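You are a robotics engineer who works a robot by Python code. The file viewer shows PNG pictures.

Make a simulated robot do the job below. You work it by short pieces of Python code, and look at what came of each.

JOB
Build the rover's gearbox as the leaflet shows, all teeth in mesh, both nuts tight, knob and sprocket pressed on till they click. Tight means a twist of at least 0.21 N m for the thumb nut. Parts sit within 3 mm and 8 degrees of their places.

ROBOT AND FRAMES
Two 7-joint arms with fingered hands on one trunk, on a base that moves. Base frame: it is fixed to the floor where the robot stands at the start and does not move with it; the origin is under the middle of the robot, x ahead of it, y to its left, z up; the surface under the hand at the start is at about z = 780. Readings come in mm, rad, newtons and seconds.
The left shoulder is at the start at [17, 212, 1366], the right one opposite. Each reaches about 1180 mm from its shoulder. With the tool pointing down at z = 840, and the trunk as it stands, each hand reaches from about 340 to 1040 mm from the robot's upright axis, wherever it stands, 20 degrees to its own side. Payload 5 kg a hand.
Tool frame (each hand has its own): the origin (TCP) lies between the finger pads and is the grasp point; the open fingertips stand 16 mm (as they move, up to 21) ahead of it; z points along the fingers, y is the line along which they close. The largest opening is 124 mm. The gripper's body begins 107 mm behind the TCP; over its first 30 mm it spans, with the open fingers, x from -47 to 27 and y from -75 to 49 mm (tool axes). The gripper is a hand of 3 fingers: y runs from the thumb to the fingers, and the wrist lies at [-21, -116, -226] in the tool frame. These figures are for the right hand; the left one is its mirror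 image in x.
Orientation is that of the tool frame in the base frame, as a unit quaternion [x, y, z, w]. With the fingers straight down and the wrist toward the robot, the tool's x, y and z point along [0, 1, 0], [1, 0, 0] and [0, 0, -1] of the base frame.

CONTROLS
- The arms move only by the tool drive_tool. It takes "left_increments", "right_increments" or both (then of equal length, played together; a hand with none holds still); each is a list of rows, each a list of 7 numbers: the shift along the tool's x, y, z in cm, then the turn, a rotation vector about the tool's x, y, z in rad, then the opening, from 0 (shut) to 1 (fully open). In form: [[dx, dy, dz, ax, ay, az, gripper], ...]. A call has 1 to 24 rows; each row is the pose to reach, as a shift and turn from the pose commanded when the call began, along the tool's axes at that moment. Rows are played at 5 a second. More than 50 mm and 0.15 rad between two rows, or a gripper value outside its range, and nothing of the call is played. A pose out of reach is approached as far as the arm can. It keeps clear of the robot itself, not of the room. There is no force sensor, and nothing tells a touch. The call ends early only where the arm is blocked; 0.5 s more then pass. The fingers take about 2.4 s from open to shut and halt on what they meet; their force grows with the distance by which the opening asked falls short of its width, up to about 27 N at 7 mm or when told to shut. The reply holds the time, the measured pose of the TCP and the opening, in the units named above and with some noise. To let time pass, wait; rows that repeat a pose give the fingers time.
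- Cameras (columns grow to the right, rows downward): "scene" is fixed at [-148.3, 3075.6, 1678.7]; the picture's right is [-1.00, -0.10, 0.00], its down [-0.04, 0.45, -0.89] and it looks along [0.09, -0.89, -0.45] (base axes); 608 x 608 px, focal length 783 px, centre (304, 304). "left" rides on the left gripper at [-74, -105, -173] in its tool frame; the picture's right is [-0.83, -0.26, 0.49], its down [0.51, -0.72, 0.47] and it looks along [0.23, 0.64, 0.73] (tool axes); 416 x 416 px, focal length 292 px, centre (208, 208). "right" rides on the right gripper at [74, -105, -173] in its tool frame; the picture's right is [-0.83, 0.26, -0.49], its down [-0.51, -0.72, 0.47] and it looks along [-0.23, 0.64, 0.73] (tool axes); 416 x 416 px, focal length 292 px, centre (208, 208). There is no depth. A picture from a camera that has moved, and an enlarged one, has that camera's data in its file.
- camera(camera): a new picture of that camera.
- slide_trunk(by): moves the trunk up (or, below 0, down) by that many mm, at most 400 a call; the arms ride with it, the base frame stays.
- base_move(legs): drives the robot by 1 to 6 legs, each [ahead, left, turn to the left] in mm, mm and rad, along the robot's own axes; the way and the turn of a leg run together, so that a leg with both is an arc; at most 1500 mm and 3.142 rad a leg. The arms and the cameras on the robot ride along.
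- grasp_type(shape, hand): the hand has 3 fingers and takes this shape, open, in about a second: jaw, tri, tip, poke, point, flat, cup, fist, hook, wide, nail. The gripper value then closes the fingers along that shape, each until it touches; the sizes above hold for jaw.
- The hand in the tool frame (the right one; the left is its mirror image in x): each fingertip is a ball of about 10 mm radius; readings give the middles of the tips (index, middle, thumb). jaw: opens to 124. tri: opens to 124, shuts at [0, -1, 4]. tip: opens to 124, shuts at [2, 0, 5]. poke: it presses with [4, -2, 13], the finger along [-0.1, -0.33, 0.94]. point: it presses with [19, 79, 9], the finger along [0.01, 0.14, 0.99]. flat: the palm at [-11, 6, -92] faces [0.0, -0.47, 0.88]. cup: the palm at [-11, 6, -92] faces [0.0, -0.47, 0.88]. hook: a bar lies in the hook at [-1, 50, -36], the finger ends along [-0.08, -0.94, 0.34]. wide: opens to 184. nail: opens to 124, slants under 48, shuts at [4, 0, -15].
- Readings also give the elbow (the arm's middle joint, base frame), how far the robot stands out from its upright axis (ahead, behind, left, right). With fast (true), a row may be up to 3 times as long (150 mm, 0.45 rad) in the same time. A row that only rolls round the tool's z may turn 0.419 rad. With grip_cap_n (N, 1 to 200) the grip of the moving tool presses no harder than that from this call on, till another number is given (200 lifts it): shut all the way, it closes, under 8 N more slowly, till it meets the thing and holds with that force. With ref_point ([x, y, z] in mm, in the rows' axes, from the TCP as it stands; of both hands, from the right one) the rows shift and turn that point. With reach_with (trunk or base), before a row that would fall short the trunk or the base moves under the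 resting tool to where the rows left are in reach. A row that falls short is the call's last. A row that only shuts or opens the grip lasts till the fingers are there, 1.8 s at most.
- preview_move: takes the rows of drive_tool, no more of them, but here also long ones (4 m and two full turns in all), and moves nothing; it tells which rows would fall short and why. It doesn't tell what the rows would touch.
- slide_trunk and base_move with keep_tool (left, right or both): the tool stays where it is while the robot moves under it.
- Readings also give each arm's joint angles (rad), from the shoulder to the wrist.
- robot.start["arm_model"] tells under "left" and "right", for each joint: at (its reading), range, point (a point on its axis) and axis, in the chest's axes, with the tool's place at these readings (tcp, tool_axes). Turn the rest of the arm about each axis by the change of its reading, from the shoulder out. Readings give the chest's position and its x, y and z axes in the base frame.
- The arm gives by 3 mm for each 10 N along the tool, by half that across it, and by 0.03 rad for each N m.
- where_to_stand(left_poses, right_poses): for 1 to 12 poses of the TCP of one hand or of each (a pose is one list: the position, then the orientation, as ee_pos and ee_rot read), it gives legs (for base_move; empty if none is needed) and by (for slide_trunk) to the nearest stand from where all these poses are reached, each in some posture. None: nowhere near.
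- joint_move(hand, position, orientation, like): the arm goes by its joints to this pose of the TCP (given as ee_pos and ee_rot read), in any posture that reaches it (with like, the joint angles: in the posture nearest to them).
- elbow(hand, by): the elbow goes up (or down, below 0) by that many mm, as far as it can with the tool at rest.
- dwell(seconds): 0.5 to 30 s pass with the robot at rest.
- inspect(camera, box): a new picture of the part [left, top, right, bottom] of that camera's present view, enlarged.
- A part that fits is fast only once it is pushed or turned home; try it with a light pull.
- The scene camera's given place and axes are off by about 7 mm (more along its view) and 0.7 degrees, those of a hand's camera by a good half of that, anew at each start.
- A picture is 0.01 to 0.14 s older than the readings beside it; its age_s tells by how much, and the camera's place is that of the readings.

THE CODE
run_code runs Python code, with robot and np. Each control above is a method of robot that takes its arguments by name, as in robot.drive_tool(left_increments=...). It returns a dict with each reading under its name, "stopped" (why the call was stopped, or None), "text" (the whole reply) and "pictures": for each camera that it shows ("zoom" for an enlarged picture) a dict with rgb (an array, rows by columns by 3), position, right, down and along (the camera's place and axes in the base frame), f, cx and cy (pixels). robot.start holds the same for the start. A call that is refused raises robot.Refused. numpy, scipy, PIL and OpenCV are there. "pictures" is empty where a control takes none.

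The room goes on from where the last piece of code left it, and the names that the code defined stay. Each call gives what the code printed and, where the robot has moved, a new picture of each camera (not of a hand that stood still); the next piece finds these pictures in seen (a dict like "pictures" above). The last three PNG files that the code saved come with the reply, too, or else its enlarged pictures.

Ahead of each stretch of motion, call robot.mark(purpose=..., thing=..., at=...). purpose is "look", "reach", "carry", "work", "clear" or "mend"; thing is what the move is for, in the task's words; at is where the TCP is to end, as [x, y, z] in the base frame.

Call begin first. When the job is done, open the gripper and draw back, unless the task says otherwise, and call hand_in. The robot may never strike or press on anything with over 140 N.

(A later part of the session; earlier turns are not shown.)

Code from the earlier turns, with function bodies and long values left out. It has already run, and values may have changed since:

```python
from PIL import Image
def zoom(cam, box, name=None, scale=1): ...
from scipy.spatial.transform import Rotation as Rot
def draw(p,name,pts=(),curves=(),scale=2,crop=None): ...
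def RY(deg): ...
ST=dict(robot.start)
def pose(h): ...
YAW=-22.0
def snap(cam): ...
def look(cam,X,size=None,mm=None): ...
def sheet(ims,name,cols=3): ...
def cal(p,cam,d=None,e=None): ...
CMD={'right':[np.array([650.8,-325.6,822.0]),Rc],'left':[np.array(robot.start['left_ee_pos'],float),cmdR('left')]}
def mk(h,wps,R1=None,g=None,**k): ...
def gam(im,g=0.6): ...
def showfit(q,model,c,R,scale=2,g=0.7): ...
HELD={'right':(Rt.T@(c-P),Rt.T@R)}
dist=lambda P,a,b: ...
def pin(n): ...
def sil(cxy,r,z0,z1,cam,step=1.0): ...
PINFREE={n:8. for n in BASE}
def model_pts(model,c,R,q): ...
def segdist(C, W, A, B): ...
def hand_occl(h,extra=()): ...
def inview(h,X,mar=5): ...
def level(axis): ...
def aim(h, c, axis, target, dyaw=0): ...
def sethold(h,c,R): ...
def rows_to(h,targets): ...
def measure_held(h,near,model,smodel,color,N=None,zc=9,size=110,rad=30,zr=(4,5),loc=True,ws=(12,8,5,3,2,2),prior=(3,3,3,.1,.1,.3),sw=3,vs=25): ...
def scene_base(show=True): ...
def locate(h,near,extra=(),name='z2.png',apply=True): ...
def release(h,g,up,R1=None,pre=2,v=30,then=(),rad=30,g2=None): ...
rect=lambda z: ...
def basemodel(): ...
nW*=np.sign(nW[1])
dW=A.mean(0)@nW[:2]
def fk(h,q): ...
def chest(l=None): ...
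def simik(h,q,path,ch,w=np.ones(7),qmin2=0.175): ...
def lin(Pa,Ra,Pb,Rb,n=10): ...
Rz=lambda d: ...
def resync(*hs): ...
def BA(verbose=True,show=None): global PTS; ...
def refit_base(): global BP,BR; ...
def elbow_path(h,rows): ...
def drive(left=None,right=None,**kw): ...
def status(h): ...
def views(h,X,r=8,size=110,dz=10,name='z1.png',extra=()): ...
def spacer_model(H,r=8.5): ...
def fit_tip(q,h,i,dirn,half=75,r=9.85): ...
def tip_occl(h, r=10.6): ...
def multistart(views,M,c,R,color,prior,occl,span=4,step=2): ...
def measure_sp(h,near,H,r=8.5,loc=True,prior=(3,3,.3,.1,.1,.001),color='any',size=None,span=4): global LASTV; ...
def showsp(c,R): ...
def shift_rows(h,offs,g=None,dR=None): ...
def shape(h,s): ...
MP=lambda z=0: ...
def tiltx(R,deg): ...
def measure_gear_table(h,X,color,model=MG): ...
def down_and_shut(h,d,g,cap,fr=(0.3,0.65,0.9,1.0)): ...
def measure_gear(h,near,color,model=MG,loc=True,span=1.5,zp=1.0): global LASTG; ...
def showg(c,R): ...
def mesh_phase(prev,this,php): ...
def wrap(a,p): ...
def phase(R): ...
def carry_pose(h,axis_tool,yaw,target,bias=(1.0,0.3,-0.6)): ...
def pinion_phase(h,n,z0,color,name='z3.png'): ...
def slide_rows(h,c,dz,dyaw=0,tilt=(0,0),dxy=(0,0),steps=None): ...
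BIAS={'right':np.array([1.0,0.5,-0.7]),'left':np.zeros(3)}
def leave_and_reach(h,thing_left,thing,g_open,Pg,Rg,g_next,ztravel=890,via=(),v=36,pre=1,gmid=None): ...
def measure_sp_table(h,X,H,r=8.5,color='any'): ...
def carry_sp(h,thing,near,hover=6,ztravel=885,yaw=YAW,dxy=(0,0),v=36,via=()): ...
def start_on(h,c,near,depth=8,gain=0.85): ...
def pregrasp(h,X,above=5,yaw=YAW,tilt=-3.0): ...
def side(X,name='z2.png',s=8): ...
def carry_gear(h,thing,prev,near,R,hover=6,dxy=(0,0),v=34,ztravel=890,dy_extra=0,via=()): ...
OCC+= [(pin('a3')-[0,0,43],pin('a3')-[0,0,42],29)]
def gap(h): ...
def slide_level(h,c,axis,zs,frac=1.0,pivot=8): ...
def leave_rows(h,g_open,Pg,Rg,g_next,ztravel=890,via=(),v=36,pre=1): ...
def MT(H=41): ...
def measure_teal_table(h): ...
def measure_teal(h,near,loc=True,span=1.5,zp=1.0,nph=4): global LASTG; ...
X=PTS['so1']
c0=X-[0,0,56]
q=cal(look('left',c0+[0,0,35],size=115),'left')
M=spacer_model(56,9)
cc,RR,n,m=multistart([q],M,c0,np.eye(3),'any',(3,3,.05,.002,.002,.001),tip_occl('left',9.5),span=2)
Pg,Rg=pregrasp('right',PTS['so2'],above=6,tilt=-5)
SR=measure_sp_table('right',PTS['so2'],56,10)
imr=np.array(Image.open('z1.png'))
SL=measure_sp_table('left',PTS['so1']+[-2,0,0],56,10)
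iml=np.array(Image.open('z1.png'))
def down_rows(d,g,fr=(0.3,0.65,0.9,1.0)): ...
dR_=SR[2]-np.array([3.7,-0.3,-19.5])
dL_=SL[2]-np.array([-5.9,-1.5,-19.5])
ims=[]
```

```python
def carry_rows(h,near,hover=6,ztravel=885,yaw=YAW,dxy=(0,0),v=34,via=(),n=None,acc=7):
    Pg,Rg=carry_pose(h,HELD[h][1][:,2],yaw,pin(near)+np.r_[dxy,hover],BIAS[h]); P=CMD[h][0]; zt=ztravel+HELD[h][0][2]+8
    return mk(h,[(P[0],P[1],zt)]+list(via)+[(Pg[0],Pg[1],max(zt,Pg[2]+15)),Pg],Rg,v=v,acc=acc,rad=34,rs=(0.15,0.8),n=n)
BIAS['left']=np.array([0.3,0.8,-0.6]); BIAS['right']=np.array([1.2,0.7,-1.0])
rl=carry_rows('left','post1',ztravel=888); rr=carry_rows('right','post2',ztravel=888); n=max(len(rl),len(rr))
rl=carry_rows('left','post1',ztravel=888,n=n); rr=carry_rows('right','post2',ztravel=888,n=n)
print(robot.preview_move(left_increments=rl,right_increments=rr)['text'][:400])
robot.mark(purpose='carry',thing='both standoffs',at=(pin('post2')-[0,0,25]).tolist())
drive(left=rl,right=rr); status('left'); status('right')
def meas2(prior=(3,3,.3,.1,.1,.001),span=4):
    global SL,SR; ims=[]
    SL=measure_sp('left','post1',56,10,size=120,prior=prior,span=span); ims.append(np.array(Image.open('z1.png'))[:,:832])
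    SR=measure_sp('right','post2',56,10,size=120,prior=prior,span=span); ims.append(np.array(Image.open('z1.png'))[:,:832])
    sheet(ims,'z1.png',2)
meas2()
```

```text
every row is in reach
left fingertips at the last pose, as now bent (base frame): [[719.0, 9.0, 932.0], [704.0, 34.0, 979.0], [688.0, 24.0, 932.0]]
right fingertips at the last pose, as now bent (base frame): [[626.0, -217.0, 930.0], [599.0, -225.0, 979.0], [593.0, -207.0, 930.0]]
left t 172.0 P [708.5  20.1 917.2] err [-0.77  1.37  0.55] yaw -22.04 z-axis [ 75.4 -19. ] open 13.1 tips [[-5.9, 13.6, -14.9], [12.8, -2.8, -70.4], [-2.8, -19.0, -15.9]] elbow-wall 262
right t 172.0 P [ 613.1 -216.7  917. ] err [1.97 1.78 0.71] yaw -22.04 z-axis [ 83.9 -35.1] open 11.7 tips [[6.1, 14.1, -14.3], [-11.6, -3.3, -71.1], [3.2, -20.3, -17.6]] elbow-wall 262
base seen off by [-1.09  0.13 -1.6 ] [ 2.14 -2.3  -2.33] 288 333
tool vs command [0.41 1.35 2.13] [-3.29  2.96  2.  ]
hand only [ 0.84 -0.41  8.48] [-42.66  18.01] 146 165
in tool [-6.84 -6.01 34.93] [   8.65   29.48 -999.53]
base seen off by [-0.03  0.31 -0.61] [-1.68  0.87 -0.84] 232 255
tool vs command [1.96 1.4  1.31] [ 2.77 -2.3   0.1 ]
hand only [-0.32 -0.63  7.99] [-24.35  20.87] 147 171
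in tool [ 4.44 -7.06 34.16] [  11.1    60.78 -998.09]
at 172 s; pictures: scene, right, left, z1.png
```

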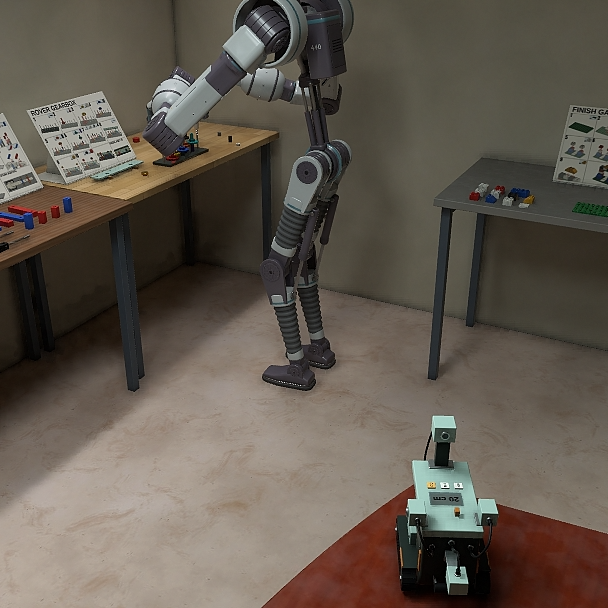

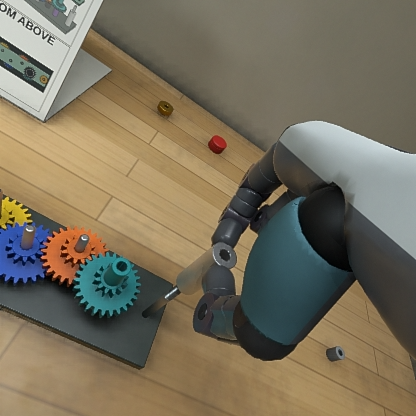

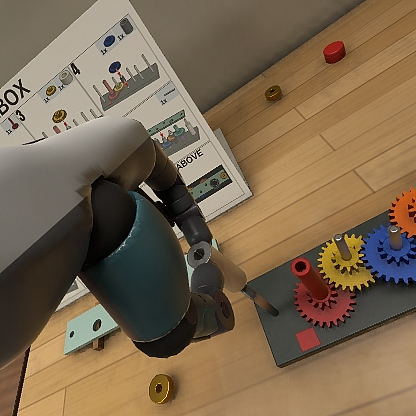

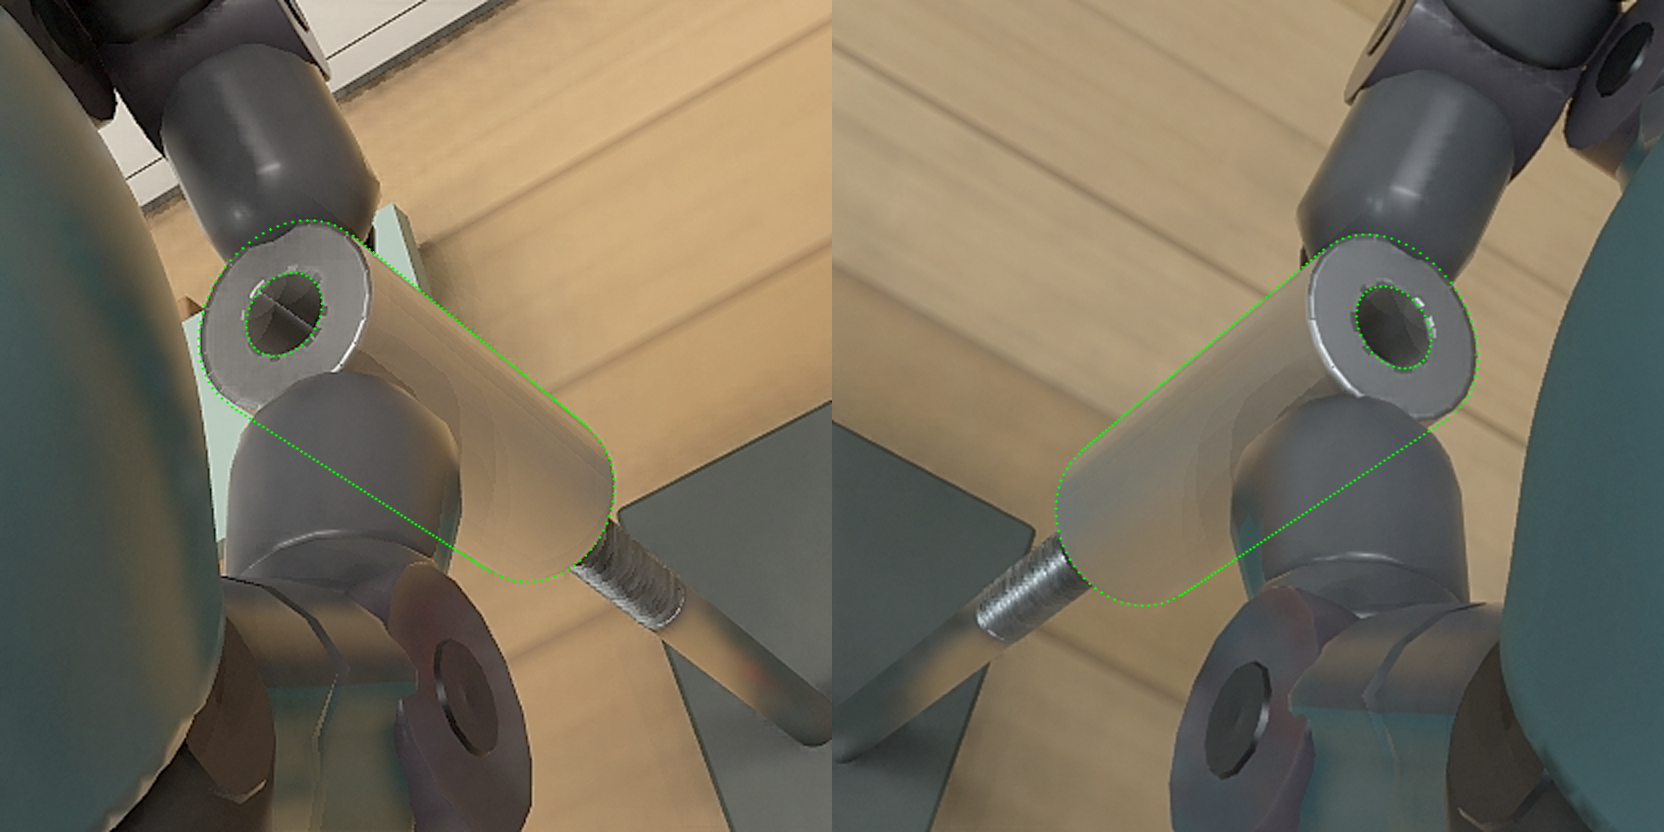

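```python
def start_rows(h,c,R,near,depth=8,gain=0.85,lev=0.8):
    d=c-pin(near); zs=[-(d[2]-5),-(d[2]-2.5),-(d[2]-0.3),-(d[2]+2),-(d[2]+4.5),-(d[2]+depth)]
    P,Rc=CMD[h]; rv=Rot.from_matrix(level(R[:,2])).as_rotvec()*lev; T=[]
    for i,z in enumerate(zs):
        k=min(1,(i+1)/2); D=Rot.from_rotvec(rv*k).as_matrix(); T.append((c+D@(P-c)+[-gain*d[0]*k,-gain*d[1]*k,z],D@Rc,None))
    return rows_to(h,T)
drive(left=start_rows('left',SL[0],SL[1],'post1',10),right=start_rows('right',SR[0],SR[1],'post2',10)); status('left'); status('right')
meas2(prior=(3,3,1.5,.1,.1,.001),span=2)
```

```text
left t 173.6 P [709.6  20.5 898.8] err [-0.08  1.9   0.78] yaw -22.03 z-axis [43.8 -4.2] open 12.8 tips [[-5.9, 13.6, -14.9], [12.8, -2.8, -70.4], [-4.1, -19.3, -16.5]] elbow-wall 259
right t 173.6 P [ 612.6 -216.2  897.3] err [ 0.54  2.31 -0.88] yaw -22.12 z-axis [ 65.  -21.3] open 11.7 tips [[6.1, 14.1, -14.3], [-11.6, -3.3, -71.1], [2.3, -19.8, -16.8]] elbow-wall 259
base seen off by [ 0.05 -1.49  0.13] [-0.16 -2.49 -2.69] 191 214
tool vs command [-0.09  3.4   0.63] [-0.61  0.69  2.64]
hand only [ -0.33   0.11 -10.65] [41.06  1.58] 169 176
in tool [-8.68 -5.19 34.07] [  28.49   77.29 -996.6 ]
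base seen off by [ 0.04  0.24 -0.26] [-2.79  0.84 -0.92] 97 101
tool vs command [ 0.49  2.01 -0.63] [ 0.99 -2.78 -0.72]
hand only [  1.97  -2.21 -11.62] [-31.48  11.31] 120 139
in tool [ 3.26 -2.79 34.12] [   6.25   34.56 -999.38]
at 174 s; pictures: scene, right, left, z1.png
```

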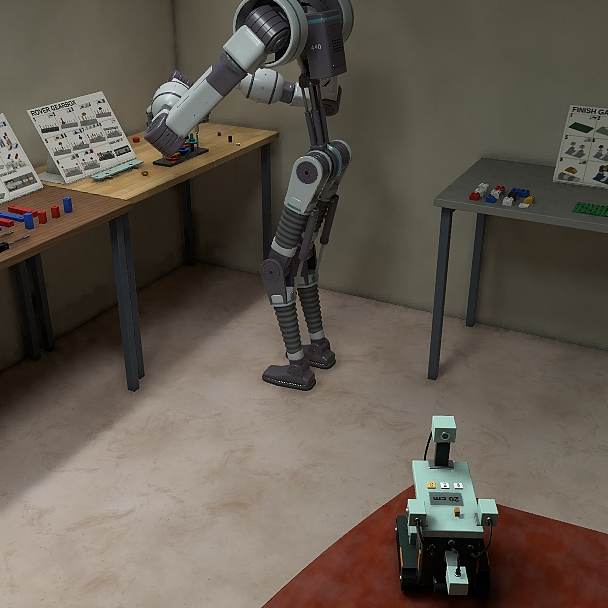

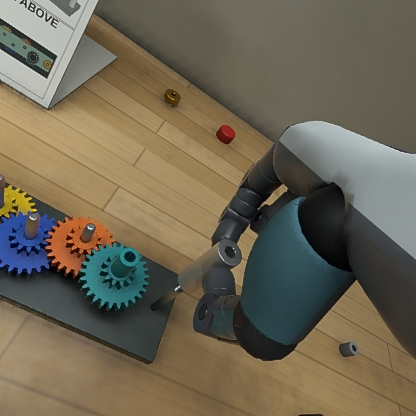

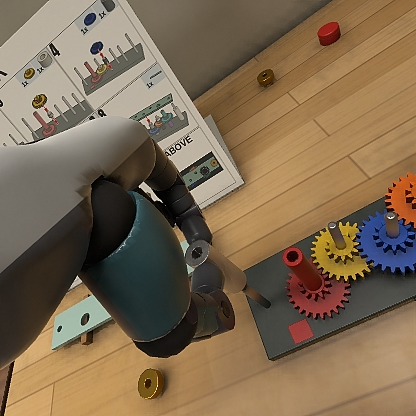

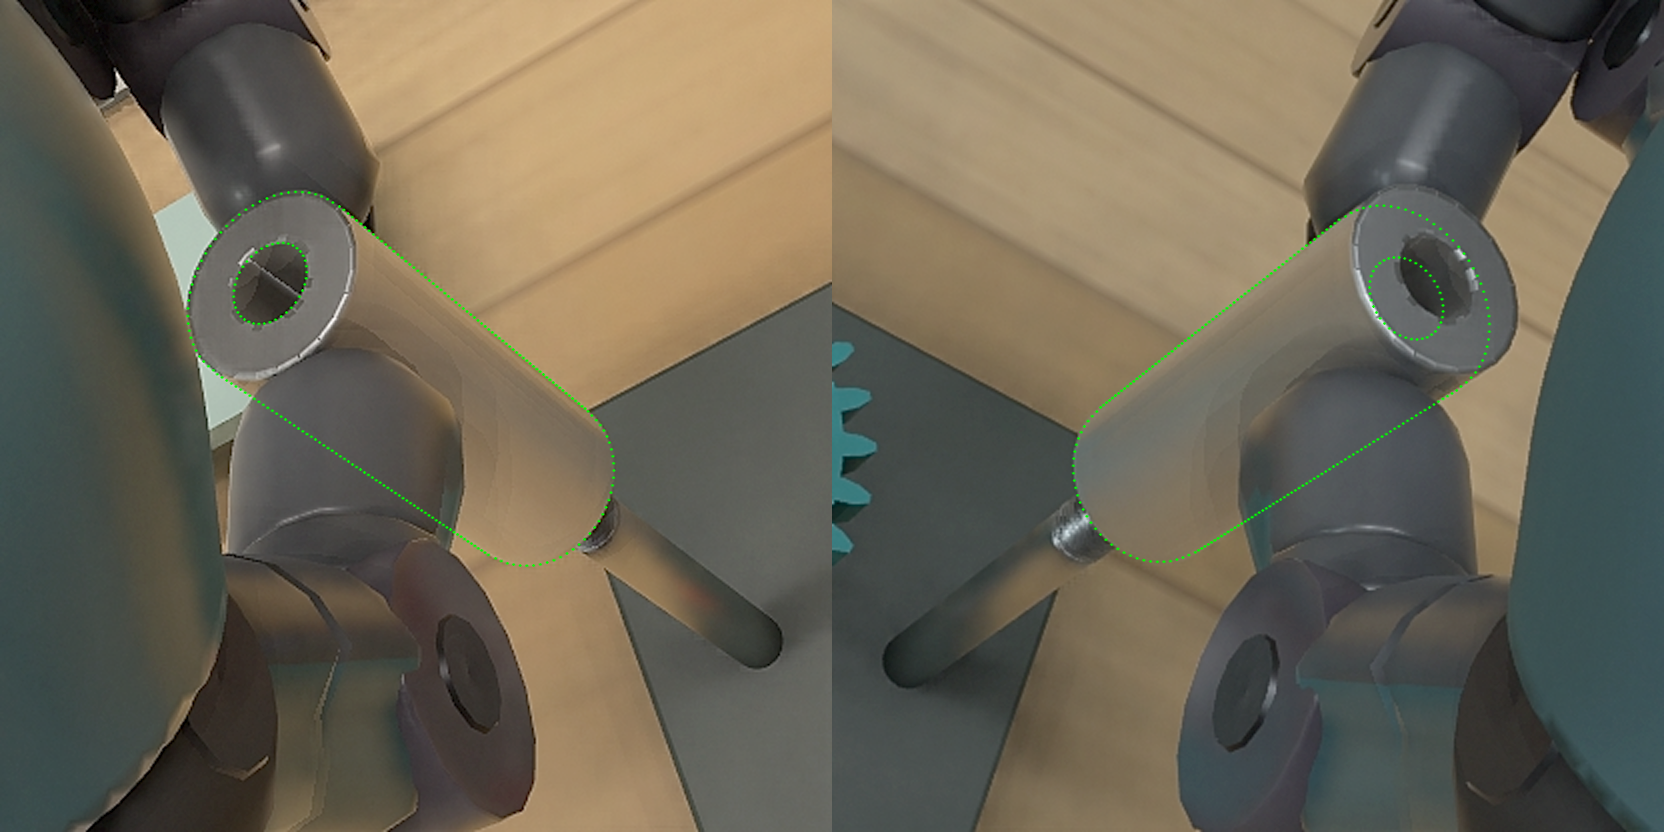

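```python
q,qs,M,near,H=LASTV; best=None
for dz in (2,4,6,8,10):
    r=multistart([q],M,pin('post2')+[0,0,-11.6+dz],np.eye(3),'any',(3,3,1.5,.1,.1,.001),tip_occl('right',9.5),span=2); print(dz,r[0]-pin('post2'),r[1][:2,2]*1000,r[2:])
    if best is None or r[2]>best[2]: best=r
SR=best[:2]; sethold('right',*SR); Image.fromarray(showfit(q,M,*SR,2)).save('z1.png'); side(pin('post2')-[0,0,10])
```

```text
2 [ 0.03  0.15 -7.32] [ 11.92 -44.6 ] (181, 189)
4 [-0.04  0.23 -7.13] [ 11.01 -43.76] (179, 188)
6 [-0.09  0.3  -6.97] [ 10.09 -42.73] (179, 188)
8 [-0.14  0.35 -6.87] [  9.88 -42.1 ] (180, 188)
10 [-0.21  0.43 -6.68] [  9.08 -40.9 ] (180, 187)
in tool [ 4.75 -5.18 29.66] [ -29.29   95.62 -994.99]
at 174 s; pictures: z1.png, z2.png
```

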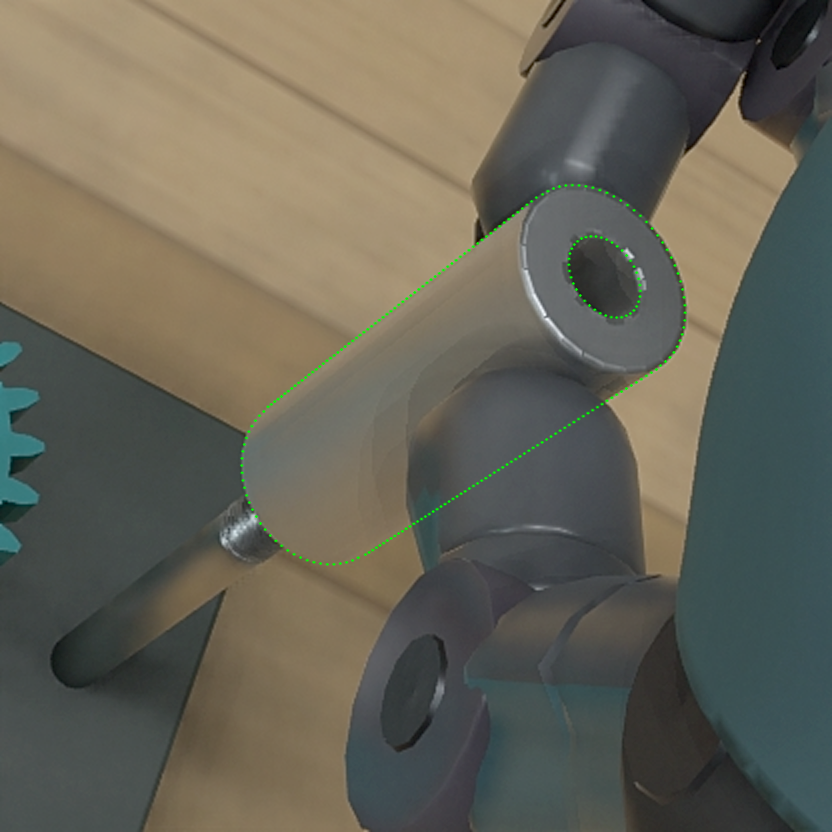

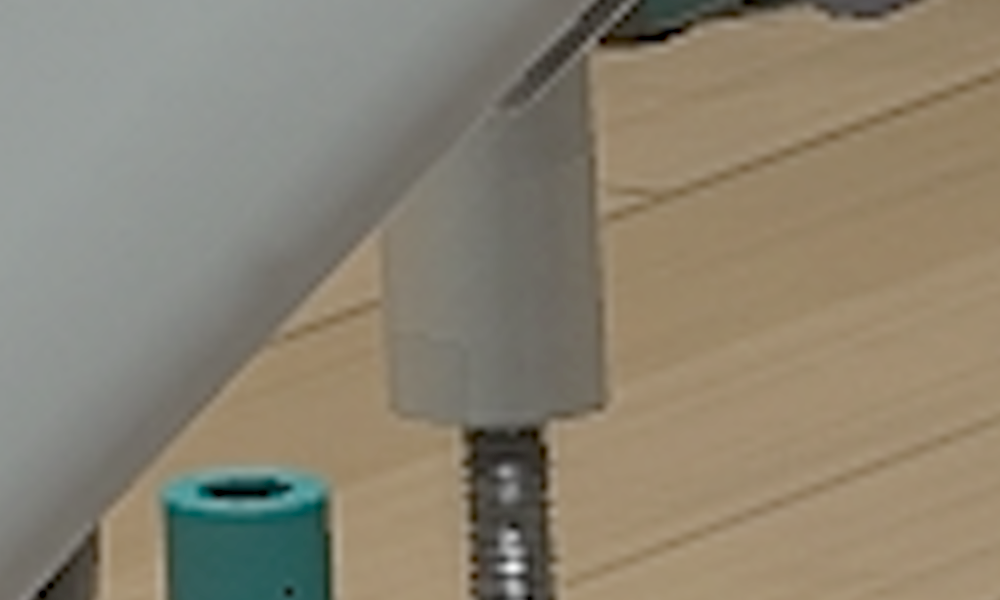

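```python
def upright_rows(h,c,R,near,to,fs=(0.03,0.15,0.4,0.7,0.92,1.0),gain=0.9):
    d=c-pin(near); hg=HELD[h][0][2]+9; off=-(d[:2]+R[:2,2]*hg)*gain; print(h,'shift',off)
    return shift_rows(h,[np.r_[off*min(1,0.6+0.4*i),-(to+d[2])*f] for i,f in enumerate(fs)])
drive(left=upright_rows('left',*SL,'post1',32),right=upright_rows('right',*SR,'post2',29)); status('left'); status('right')
meas2(prior=(3,3,1.5,.1,.1,.001),span=2)
```

```text
left shift [-1.3  -0.16]
right shift [-0.44  1.42]
left t 175.2 P [706.6  19.2 876.3] err [-1.79  0.76 -0.38] yaw -22.03 z-axis [44.9 -5.9] open 13.0 tips [[-4.8, 15.3, -14.7], [12.8, -2.8, -70.4], [-4.0, -19.6, -17.5]] elbow-wall 264
right t 175.2 P [ 614.  -217.5  874.5] err [ 2.39 -0.41 -2.  ] yaw -22.12 z-axis [ 65.  -21.3] open 11.6 tips [[6.1, 14.1, -14.3], [-11.6, -3.3, -71.1], [3.3, -20.5, -17.1]] elbow-wall 264
base seen off by [-0.94 -0.27 -0.89] [-0.32 -1.49 -2.29] 173 196
tool vs command [-0.85  1.04  0.51] [-2.1  -1.43  2.21]
hand only [ -1.6    0.01 -30.41] [ 37.49 -10.3 ] 171 176
in tool [-6.1  -5.38 32.37] [  15.56   80.93 -996.6 ]
base seen off by [ 0.45  0.89 -0.36] [-2.67  2.25  1.01] 88 92
tool vs command [ 1.93 -1.31 -1.66] [ 0.87 -4.18 -2.66]
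hand only [ -0.18   0.7  -29.75] [ 19.56 -38.04] 178 196
in tool [ 6.55 -7.25 29.25] [ -19.85  101.63 -994.62]
at 175 s; pictures: scene, right, left, z1.png
```

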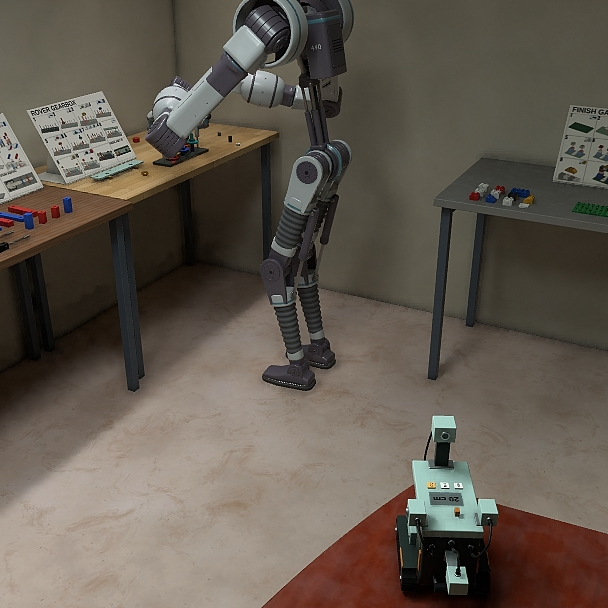

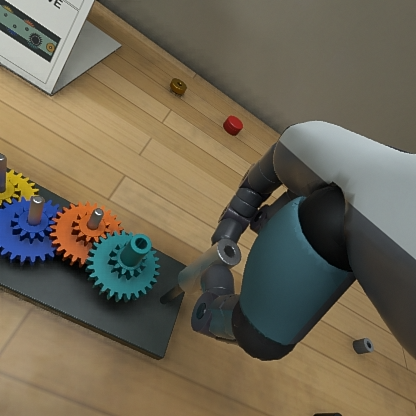

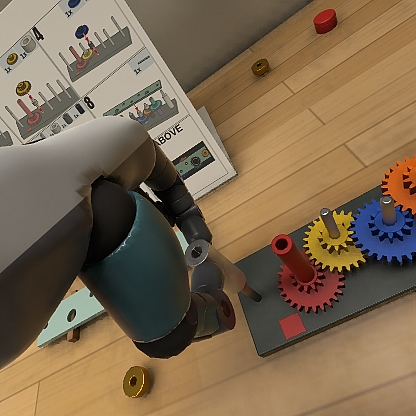

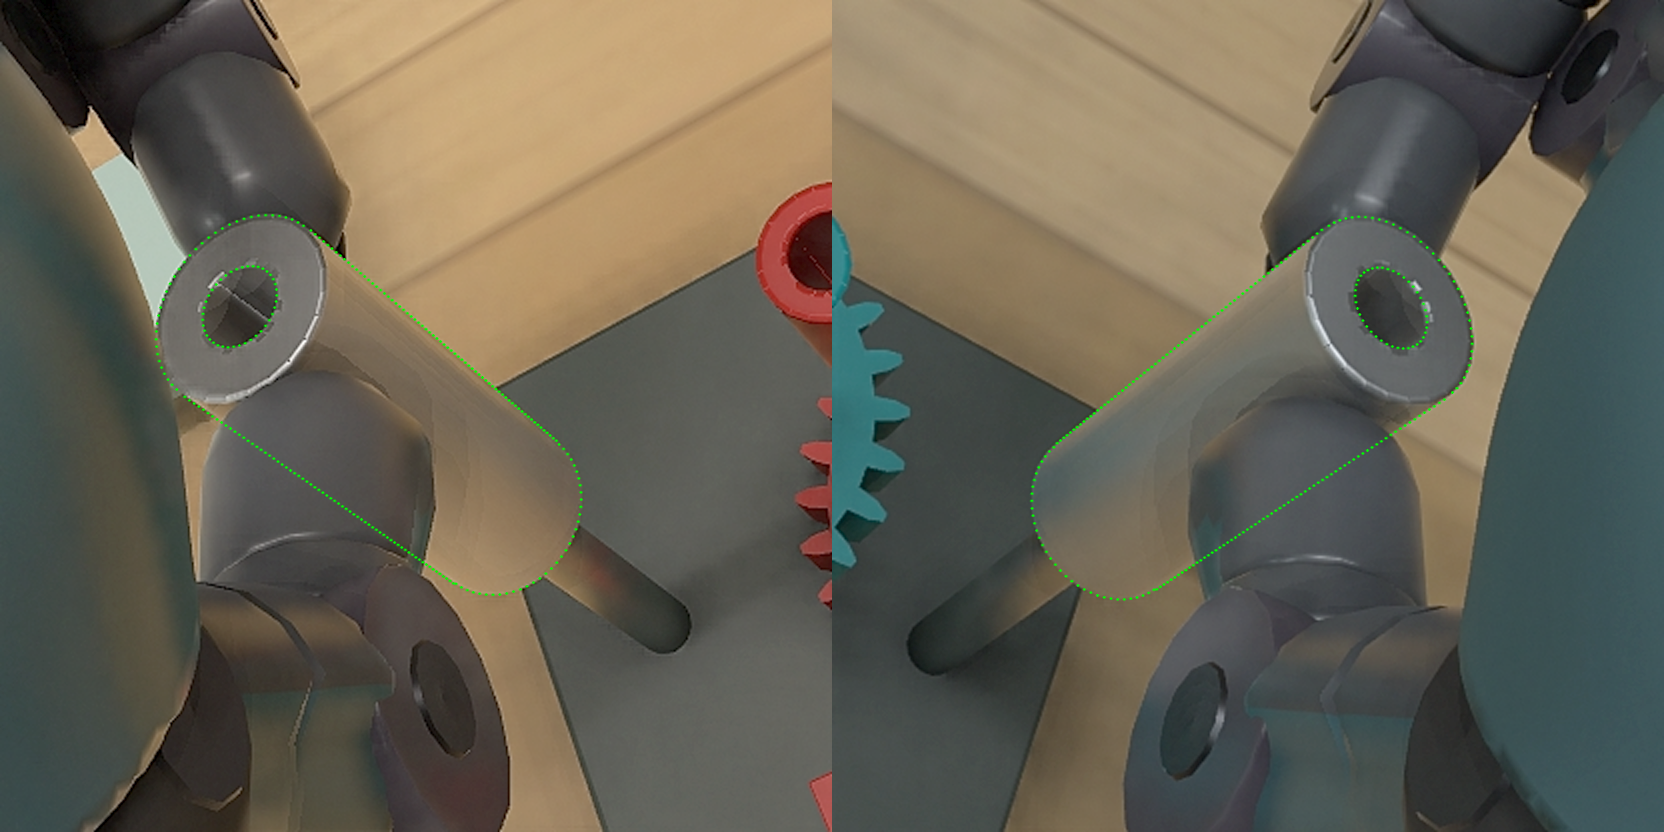

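```python
def level_slide(h,c,R,near,to,fs=(0.05,0.2,0.45,0.72,0.92,1.0),lev=0.9):
    d=c-pin(near); P,Rc=CMD[h]; rv=Rot.from_matrix(level(R[:,2])).as_rotvec()*lev; pv=c+R[:,2]*(-d[2]*0.6); T=[]
    off=-(pv-pin(near))[:2]*0.5; print(h,off,rv)
    for i,f in enumerate(fs):
        k=min(1,(i+1)/2); D=Rot.from_rotvec(rv*k).as_matrix(); T.append((pv+D@(P-pv)+np.r_[off*k,-(to+d[2])*f],D@Rc,None))
    return rows_to(h,T)
drive(left=level_slide('left',*SL,'post1',60),right=level_slide('right',*SR,'post2',58)); status('left'); status('right')
meas2(prior=(3,3,1.5,.1,.1,.001),span=2)
```

```text
left [0.46 0.09] [-0.01 -0.03  0.  ]
right [-0.08 -0.01] [-0.03 -0.02  0.  ]
left t 176.6 P [706.6  19.2 848. ] err [-1.77  0.54  0.75] yaw -21.99 z-axis [ 79.4 -14. ] open 13.1 tips [[-5.2, 14.6, -14.0], [12.8, -2.8, -70.4], [-4.0, -19.6, -17.5]] elbow-wall 271
right t 176.6 P [ 612.8 -216.   847.2] err [ 1.51  0.64 -1.25] yaw -22.00 z-axis [ 81.7 -53.4] open 11.6 tips [[6.1, 14.1, -14.3], [-11.6, -3.3, -71.1], [3.3, -20.5, -17.1]] elbow-wall 271
base seen off by [ 0.37  0.06 -1.25] [ 1.27 -0.09 -3.35] 168 178
tool vs command [-2.15  0.46  1.99] [-2.59 -3.54  4.27]
hand only [ -1.2    0.12 -60.14] [16.69 -2.4 ] 119 145
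in tool [-5.18 -5.31 34.03] [  19.46   95.52 -995.24]
base seen off by [ 1.16  1.   -0.29] [-1.94 -0.1  -0.76] 64 75
tool vs command [ 0.35 -0.31 -0.97] [ 2.26 -1.1  -0.59]
hand only [  0.58   0.01 -58.31] [11.61 -5.16] 170 180
in tool [ 6.34 -4.84 30.41] [ -17.44  107.6  -994.04]
at 177 s; pictures: scene, right, left, z1.png
```

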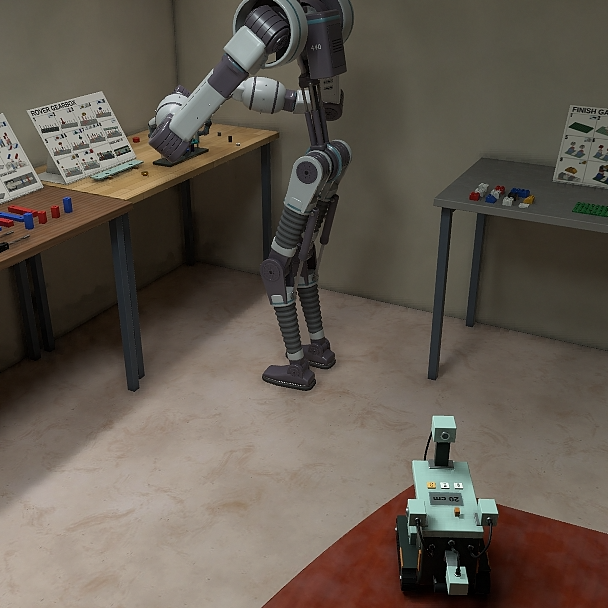

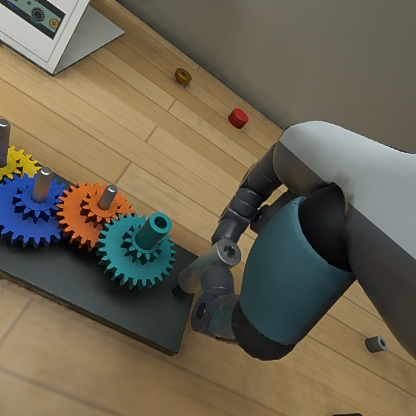

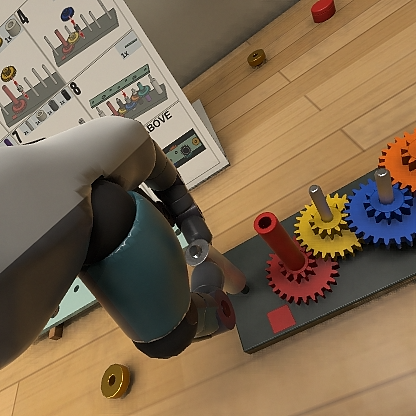

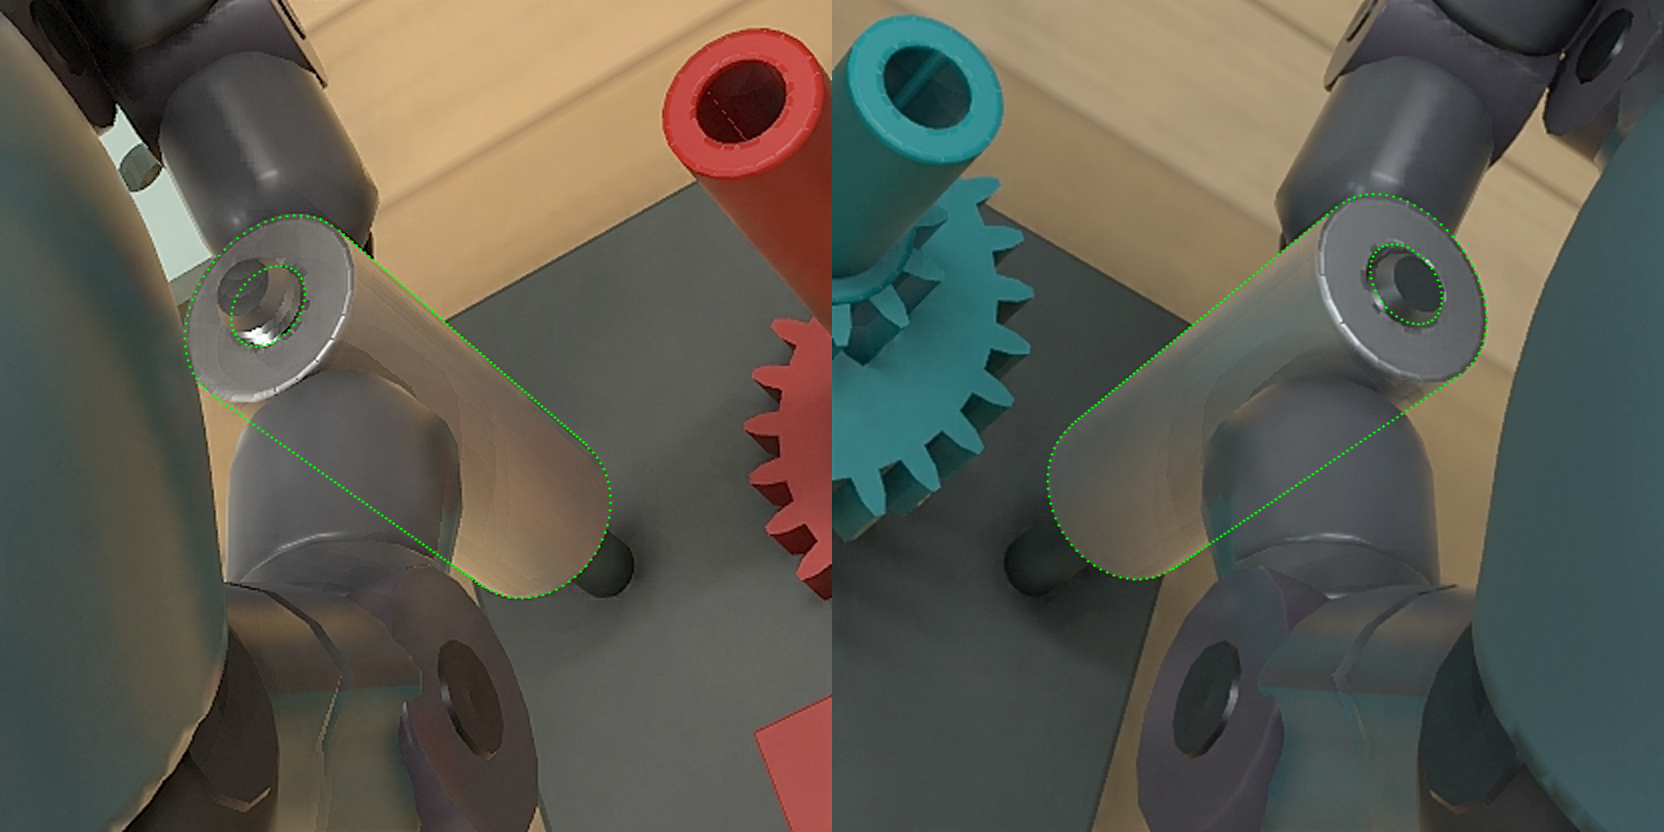

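```python
def elb(h,P1,R1,q=None,start=None):
    P,R=CMD[h] if start is None else start; rv=Rot.from_matrix(R.T@R1).as_rotvec()
    path=[(P+(P1-P)*f,R@Rot.from_rotvec(rv*f).as_matrix()) for f in np.linspace(0.1,1,10)]
    o=simik(h,ST[h+'_joint angles'] if q is None else q,path,chest()); return o[-1][0],o[-1][1]@nW-dW
for n in ('bk2','gr2','wh2','spr','knob','nut2'):
    for yaw in (-22,-40,-55):
        Pg,Rg=pregrasp('right',PTS[n],5,yaw,-5); qq,dw=elb('right',Pg,Rg); print(n,yaw,round(dw),qq,'tool-wall',round(Pg@nW-dW))
print(ST['right_joint angles'],ST['left_joint angles']); print([ (j['range']) for j in robot.start['arm_model']['right']['joints']] if 'joints' in robot.start['arm_model']['right'] else robot.start['arm_model']['right'])
```

```text
bk2 -22 172 [ 0.16  0.97 -0.22  1.76  0.66 -0.78  0.41] tool-wall 284
bk2 -40 215 [ 0.14  0.82 -0.14  1.81  0.35 -1.01  0.71] tool-wall 284
bk2 -55 253 [ 0.17  0.71 -0.11  1.83  0.15 -1.2   0.91] tool-wall 284
gr2 -22 198 [ 0.48  0.89 -0.34  1.37  0.87 -0.74  0.08] tool-wall 210
gr2 -40 228 [ 0.43  0.79 -0.23  1.44  0.48 -0.9   0.51] tool-wall 210
gr2 -55 260 [ 0.43  0.69 -0.18  1.47  0.23 -1.06  0.76] tool-wall 210
wh2 -22 171 [-0.03  0.97 -0.17  1.9   0.52 -0.77  0.54] tool-wall 320
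wh2 -40 220 [-0.02  0.8  -0.1   1.95  0.25 -1.02  0.8 ] tool-wall 320
wh2 -55 261 [ 0.02  0.68 -0.09  1.97  0.06 -1.22  0.98] tool-wall 321
spr -22 289 [ 0.73  0.63 -0.44  1.2   0.65 -0.83  0.15] tool-wall 331
spr -40 321 [ 0.69  0.55 -0.36  1.26  0.29 -0.97  0.55] tool-wall 331
spr -55 352 [ 0.69  0.47 -0.32  1.26  0.06 -1.11  0.81] tool-wall 331
knob -22 470 [ 1.16  0.23 -0.53  0.46  0.55 -0.64  0.03] tool-wall 476
knob -40 488 [ 1.13  0.19 -0.48  0.52  0.12 -0.75  0.58] tool-wall 476
knob -55 501 [ 1.22  0.18 -0.82  0.42  0.16 -0.84  1.04] tool-wall 476
nut2 -22 502 [ 1.19  0.18 -0.88  0.51  0.57 -0.64  0.37] tool-wall 588
nut2 -40 511 [ 1.29  0.17 -1.32  0.5   0.56 -0.74  1.01] tool-wall 588
nut2 -55 549 [ 1.35  0.09 -1.54  0.35  0.65 -0.85  1.31] tool-wall 588
[0.372, 0.674, -0.394, 1.918, 0.309, -1.147, 0.574] [0.826, 0.41, -1.093, 1.81, 0.112, -1.415, 1.101]
{'at': [0.46426, 0.51156, 0.39148, 1.90887, 0.59778, -1.69943, -0.15324], 'range': [[-1.15192, 2.96706], [-0.40143, 2.56563], [-2.56563, 2.56563], [0.03491, 2.51327], [-2.86234, 2.86234], [-2.00713, 2.00713], [-3.00197, 3.00197]], 'point': [[20.0, -128.0, 0.0], [20.0, -211.7, 0.0], [76.0, -282.0, -111.9], [233.5, -457.9, -352.1], [336.3, -499.9, -257.6], [507.8, -545.4, -15.4], [548.2, -545.4, -52.7]], 'axis': [[0.0, -1.0, 0.0], [-0.8941, 0.0, -0.4478], [0.3905, -0.4896, -0.7796], [-0.5438, -0.806, 0.2338], [0.5713, -0.1515, 0.8066], [-0.1035, -0.9883, -0.1123], [0.7342, 0.0002, -0.6789]], 'slides': [False, False, False, False, False, False, False], 'tcp': [661.8, -524.0, -216.7], 'tool_axes': [[-0.0001, 1.0, 0.0003], [0.9841, 0.0, 0.1778], [0.1778, 0.0003, -0.9841]]}
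at 177 s; pictures: none, as the robot has not moved
```

```python
PINFREE['post1']=58; PINFREE['post2']=58
for n in ('post1','post2'): OCC.append((np.r_[pin(n)[:2],800],np.r_[pin(n)[:2],846],11))
PgR,RgR=pregrasp('right',PTS['bk2'],above=5,tilt=-5)
PC=(PTS['h1']+PTS['h7'])/2; PgL=np.r_[PC[:2],862.]; RgL=RY(-22.2)
rr=leave_rows('right',0.24,PgR,RgR,0.22,ztravel=892,pre=2); rl=leave_rows('left',0.24,PgL,RgL,0.3,ztravel=895,pre=2,v=28)
print(len(rl),len(rr))
robot.mark(purpose='reach',thing='black spacer (both hands let go of the standoffs; left goes toward the cover plate)',at=PgR.tolist())
drive(left=rl,right=rr); status('left'); status('right')
c,R,t,tm=measure_sp_table('right',PTS['bk2'],27)
side(pin('a3')-[0,0,40],s=4)
```

```text
14 15
left t 180.8 P [858.1 139.7 861.8] err [ 0.61  0.76 -0.2 ] yaw -22.27 z-axis [0. 0.] open 36.4 tips [[-4.4, 28.3, -13.4], [13.6, -4.3, -57.3], [-3.0, -28.2, -16.4]] elbow-wall 184
right t 180.8 P [ 501.  -389.2  807. ] err [ 1.61  0.76 -2.59] yaw -21.95 z-axis [ 82.8 -33.3] open 28.7 tips [[3.9, 24.3, -15.7], [-12.6, -4.0, -56.6], [2.7, -25.4, -15.8]] elbow-wall 184
[ 501.52 -386.25  779.85] 125 131 top in tool [ 2.93 -0.64  0.1 ]
tips (array([  4.37,  25.54, -15.7 ]), np.float64(0.8064516129032258)) (array([  2.07, -22.3 , -15.8 ]), np.float64(0.8823529411764706))
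at 181 s; pictures: scene, right, left, z1.png, z2.png
```

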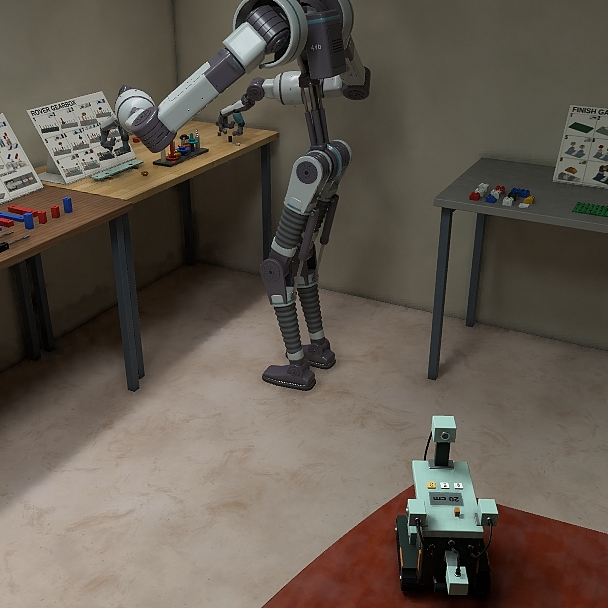

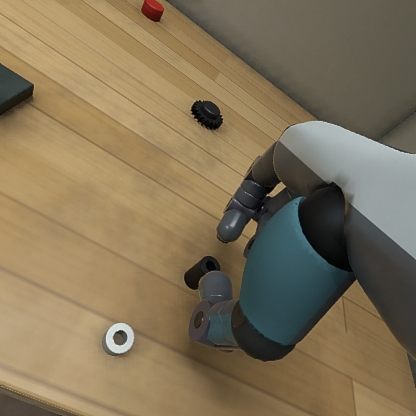

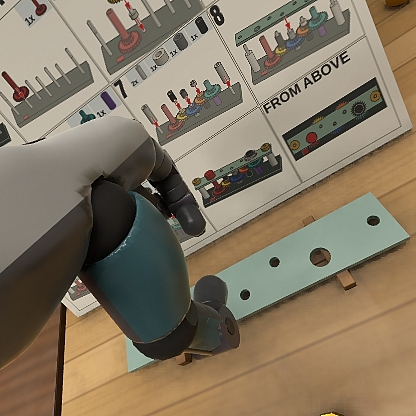

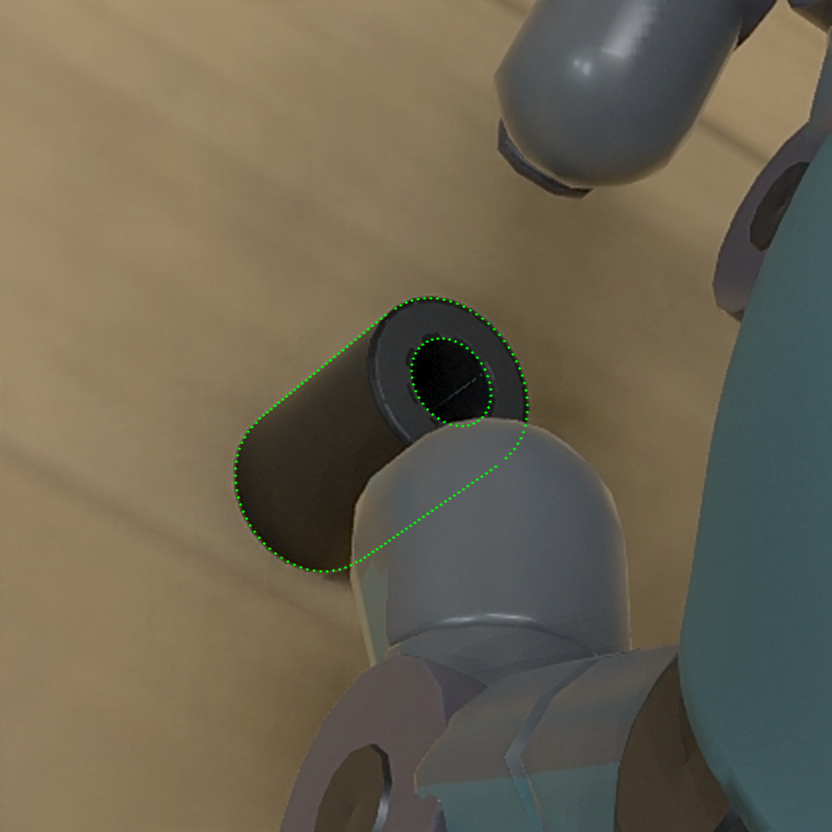

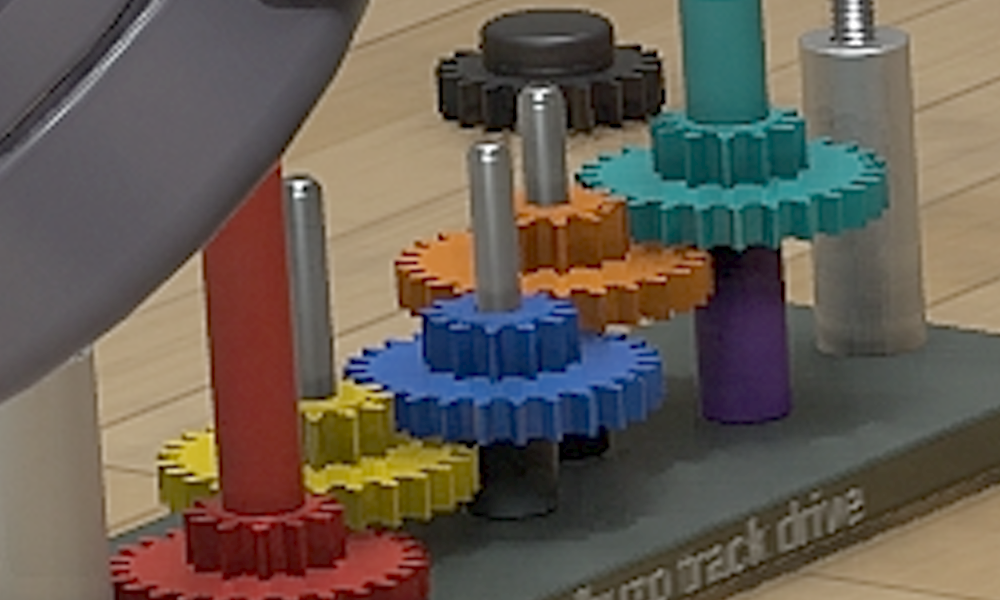

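```python
snap('left')
ims=[gam(draw(zoom('left',b),None,scale=2),.9) for b in ([112,25,252,165],[205,-0,355,150],[165,115,300,250],[260,45,400,185])]
sheet(ims,'z1.png',2)
```

```text
at 181 s; pictures: z1.png
```

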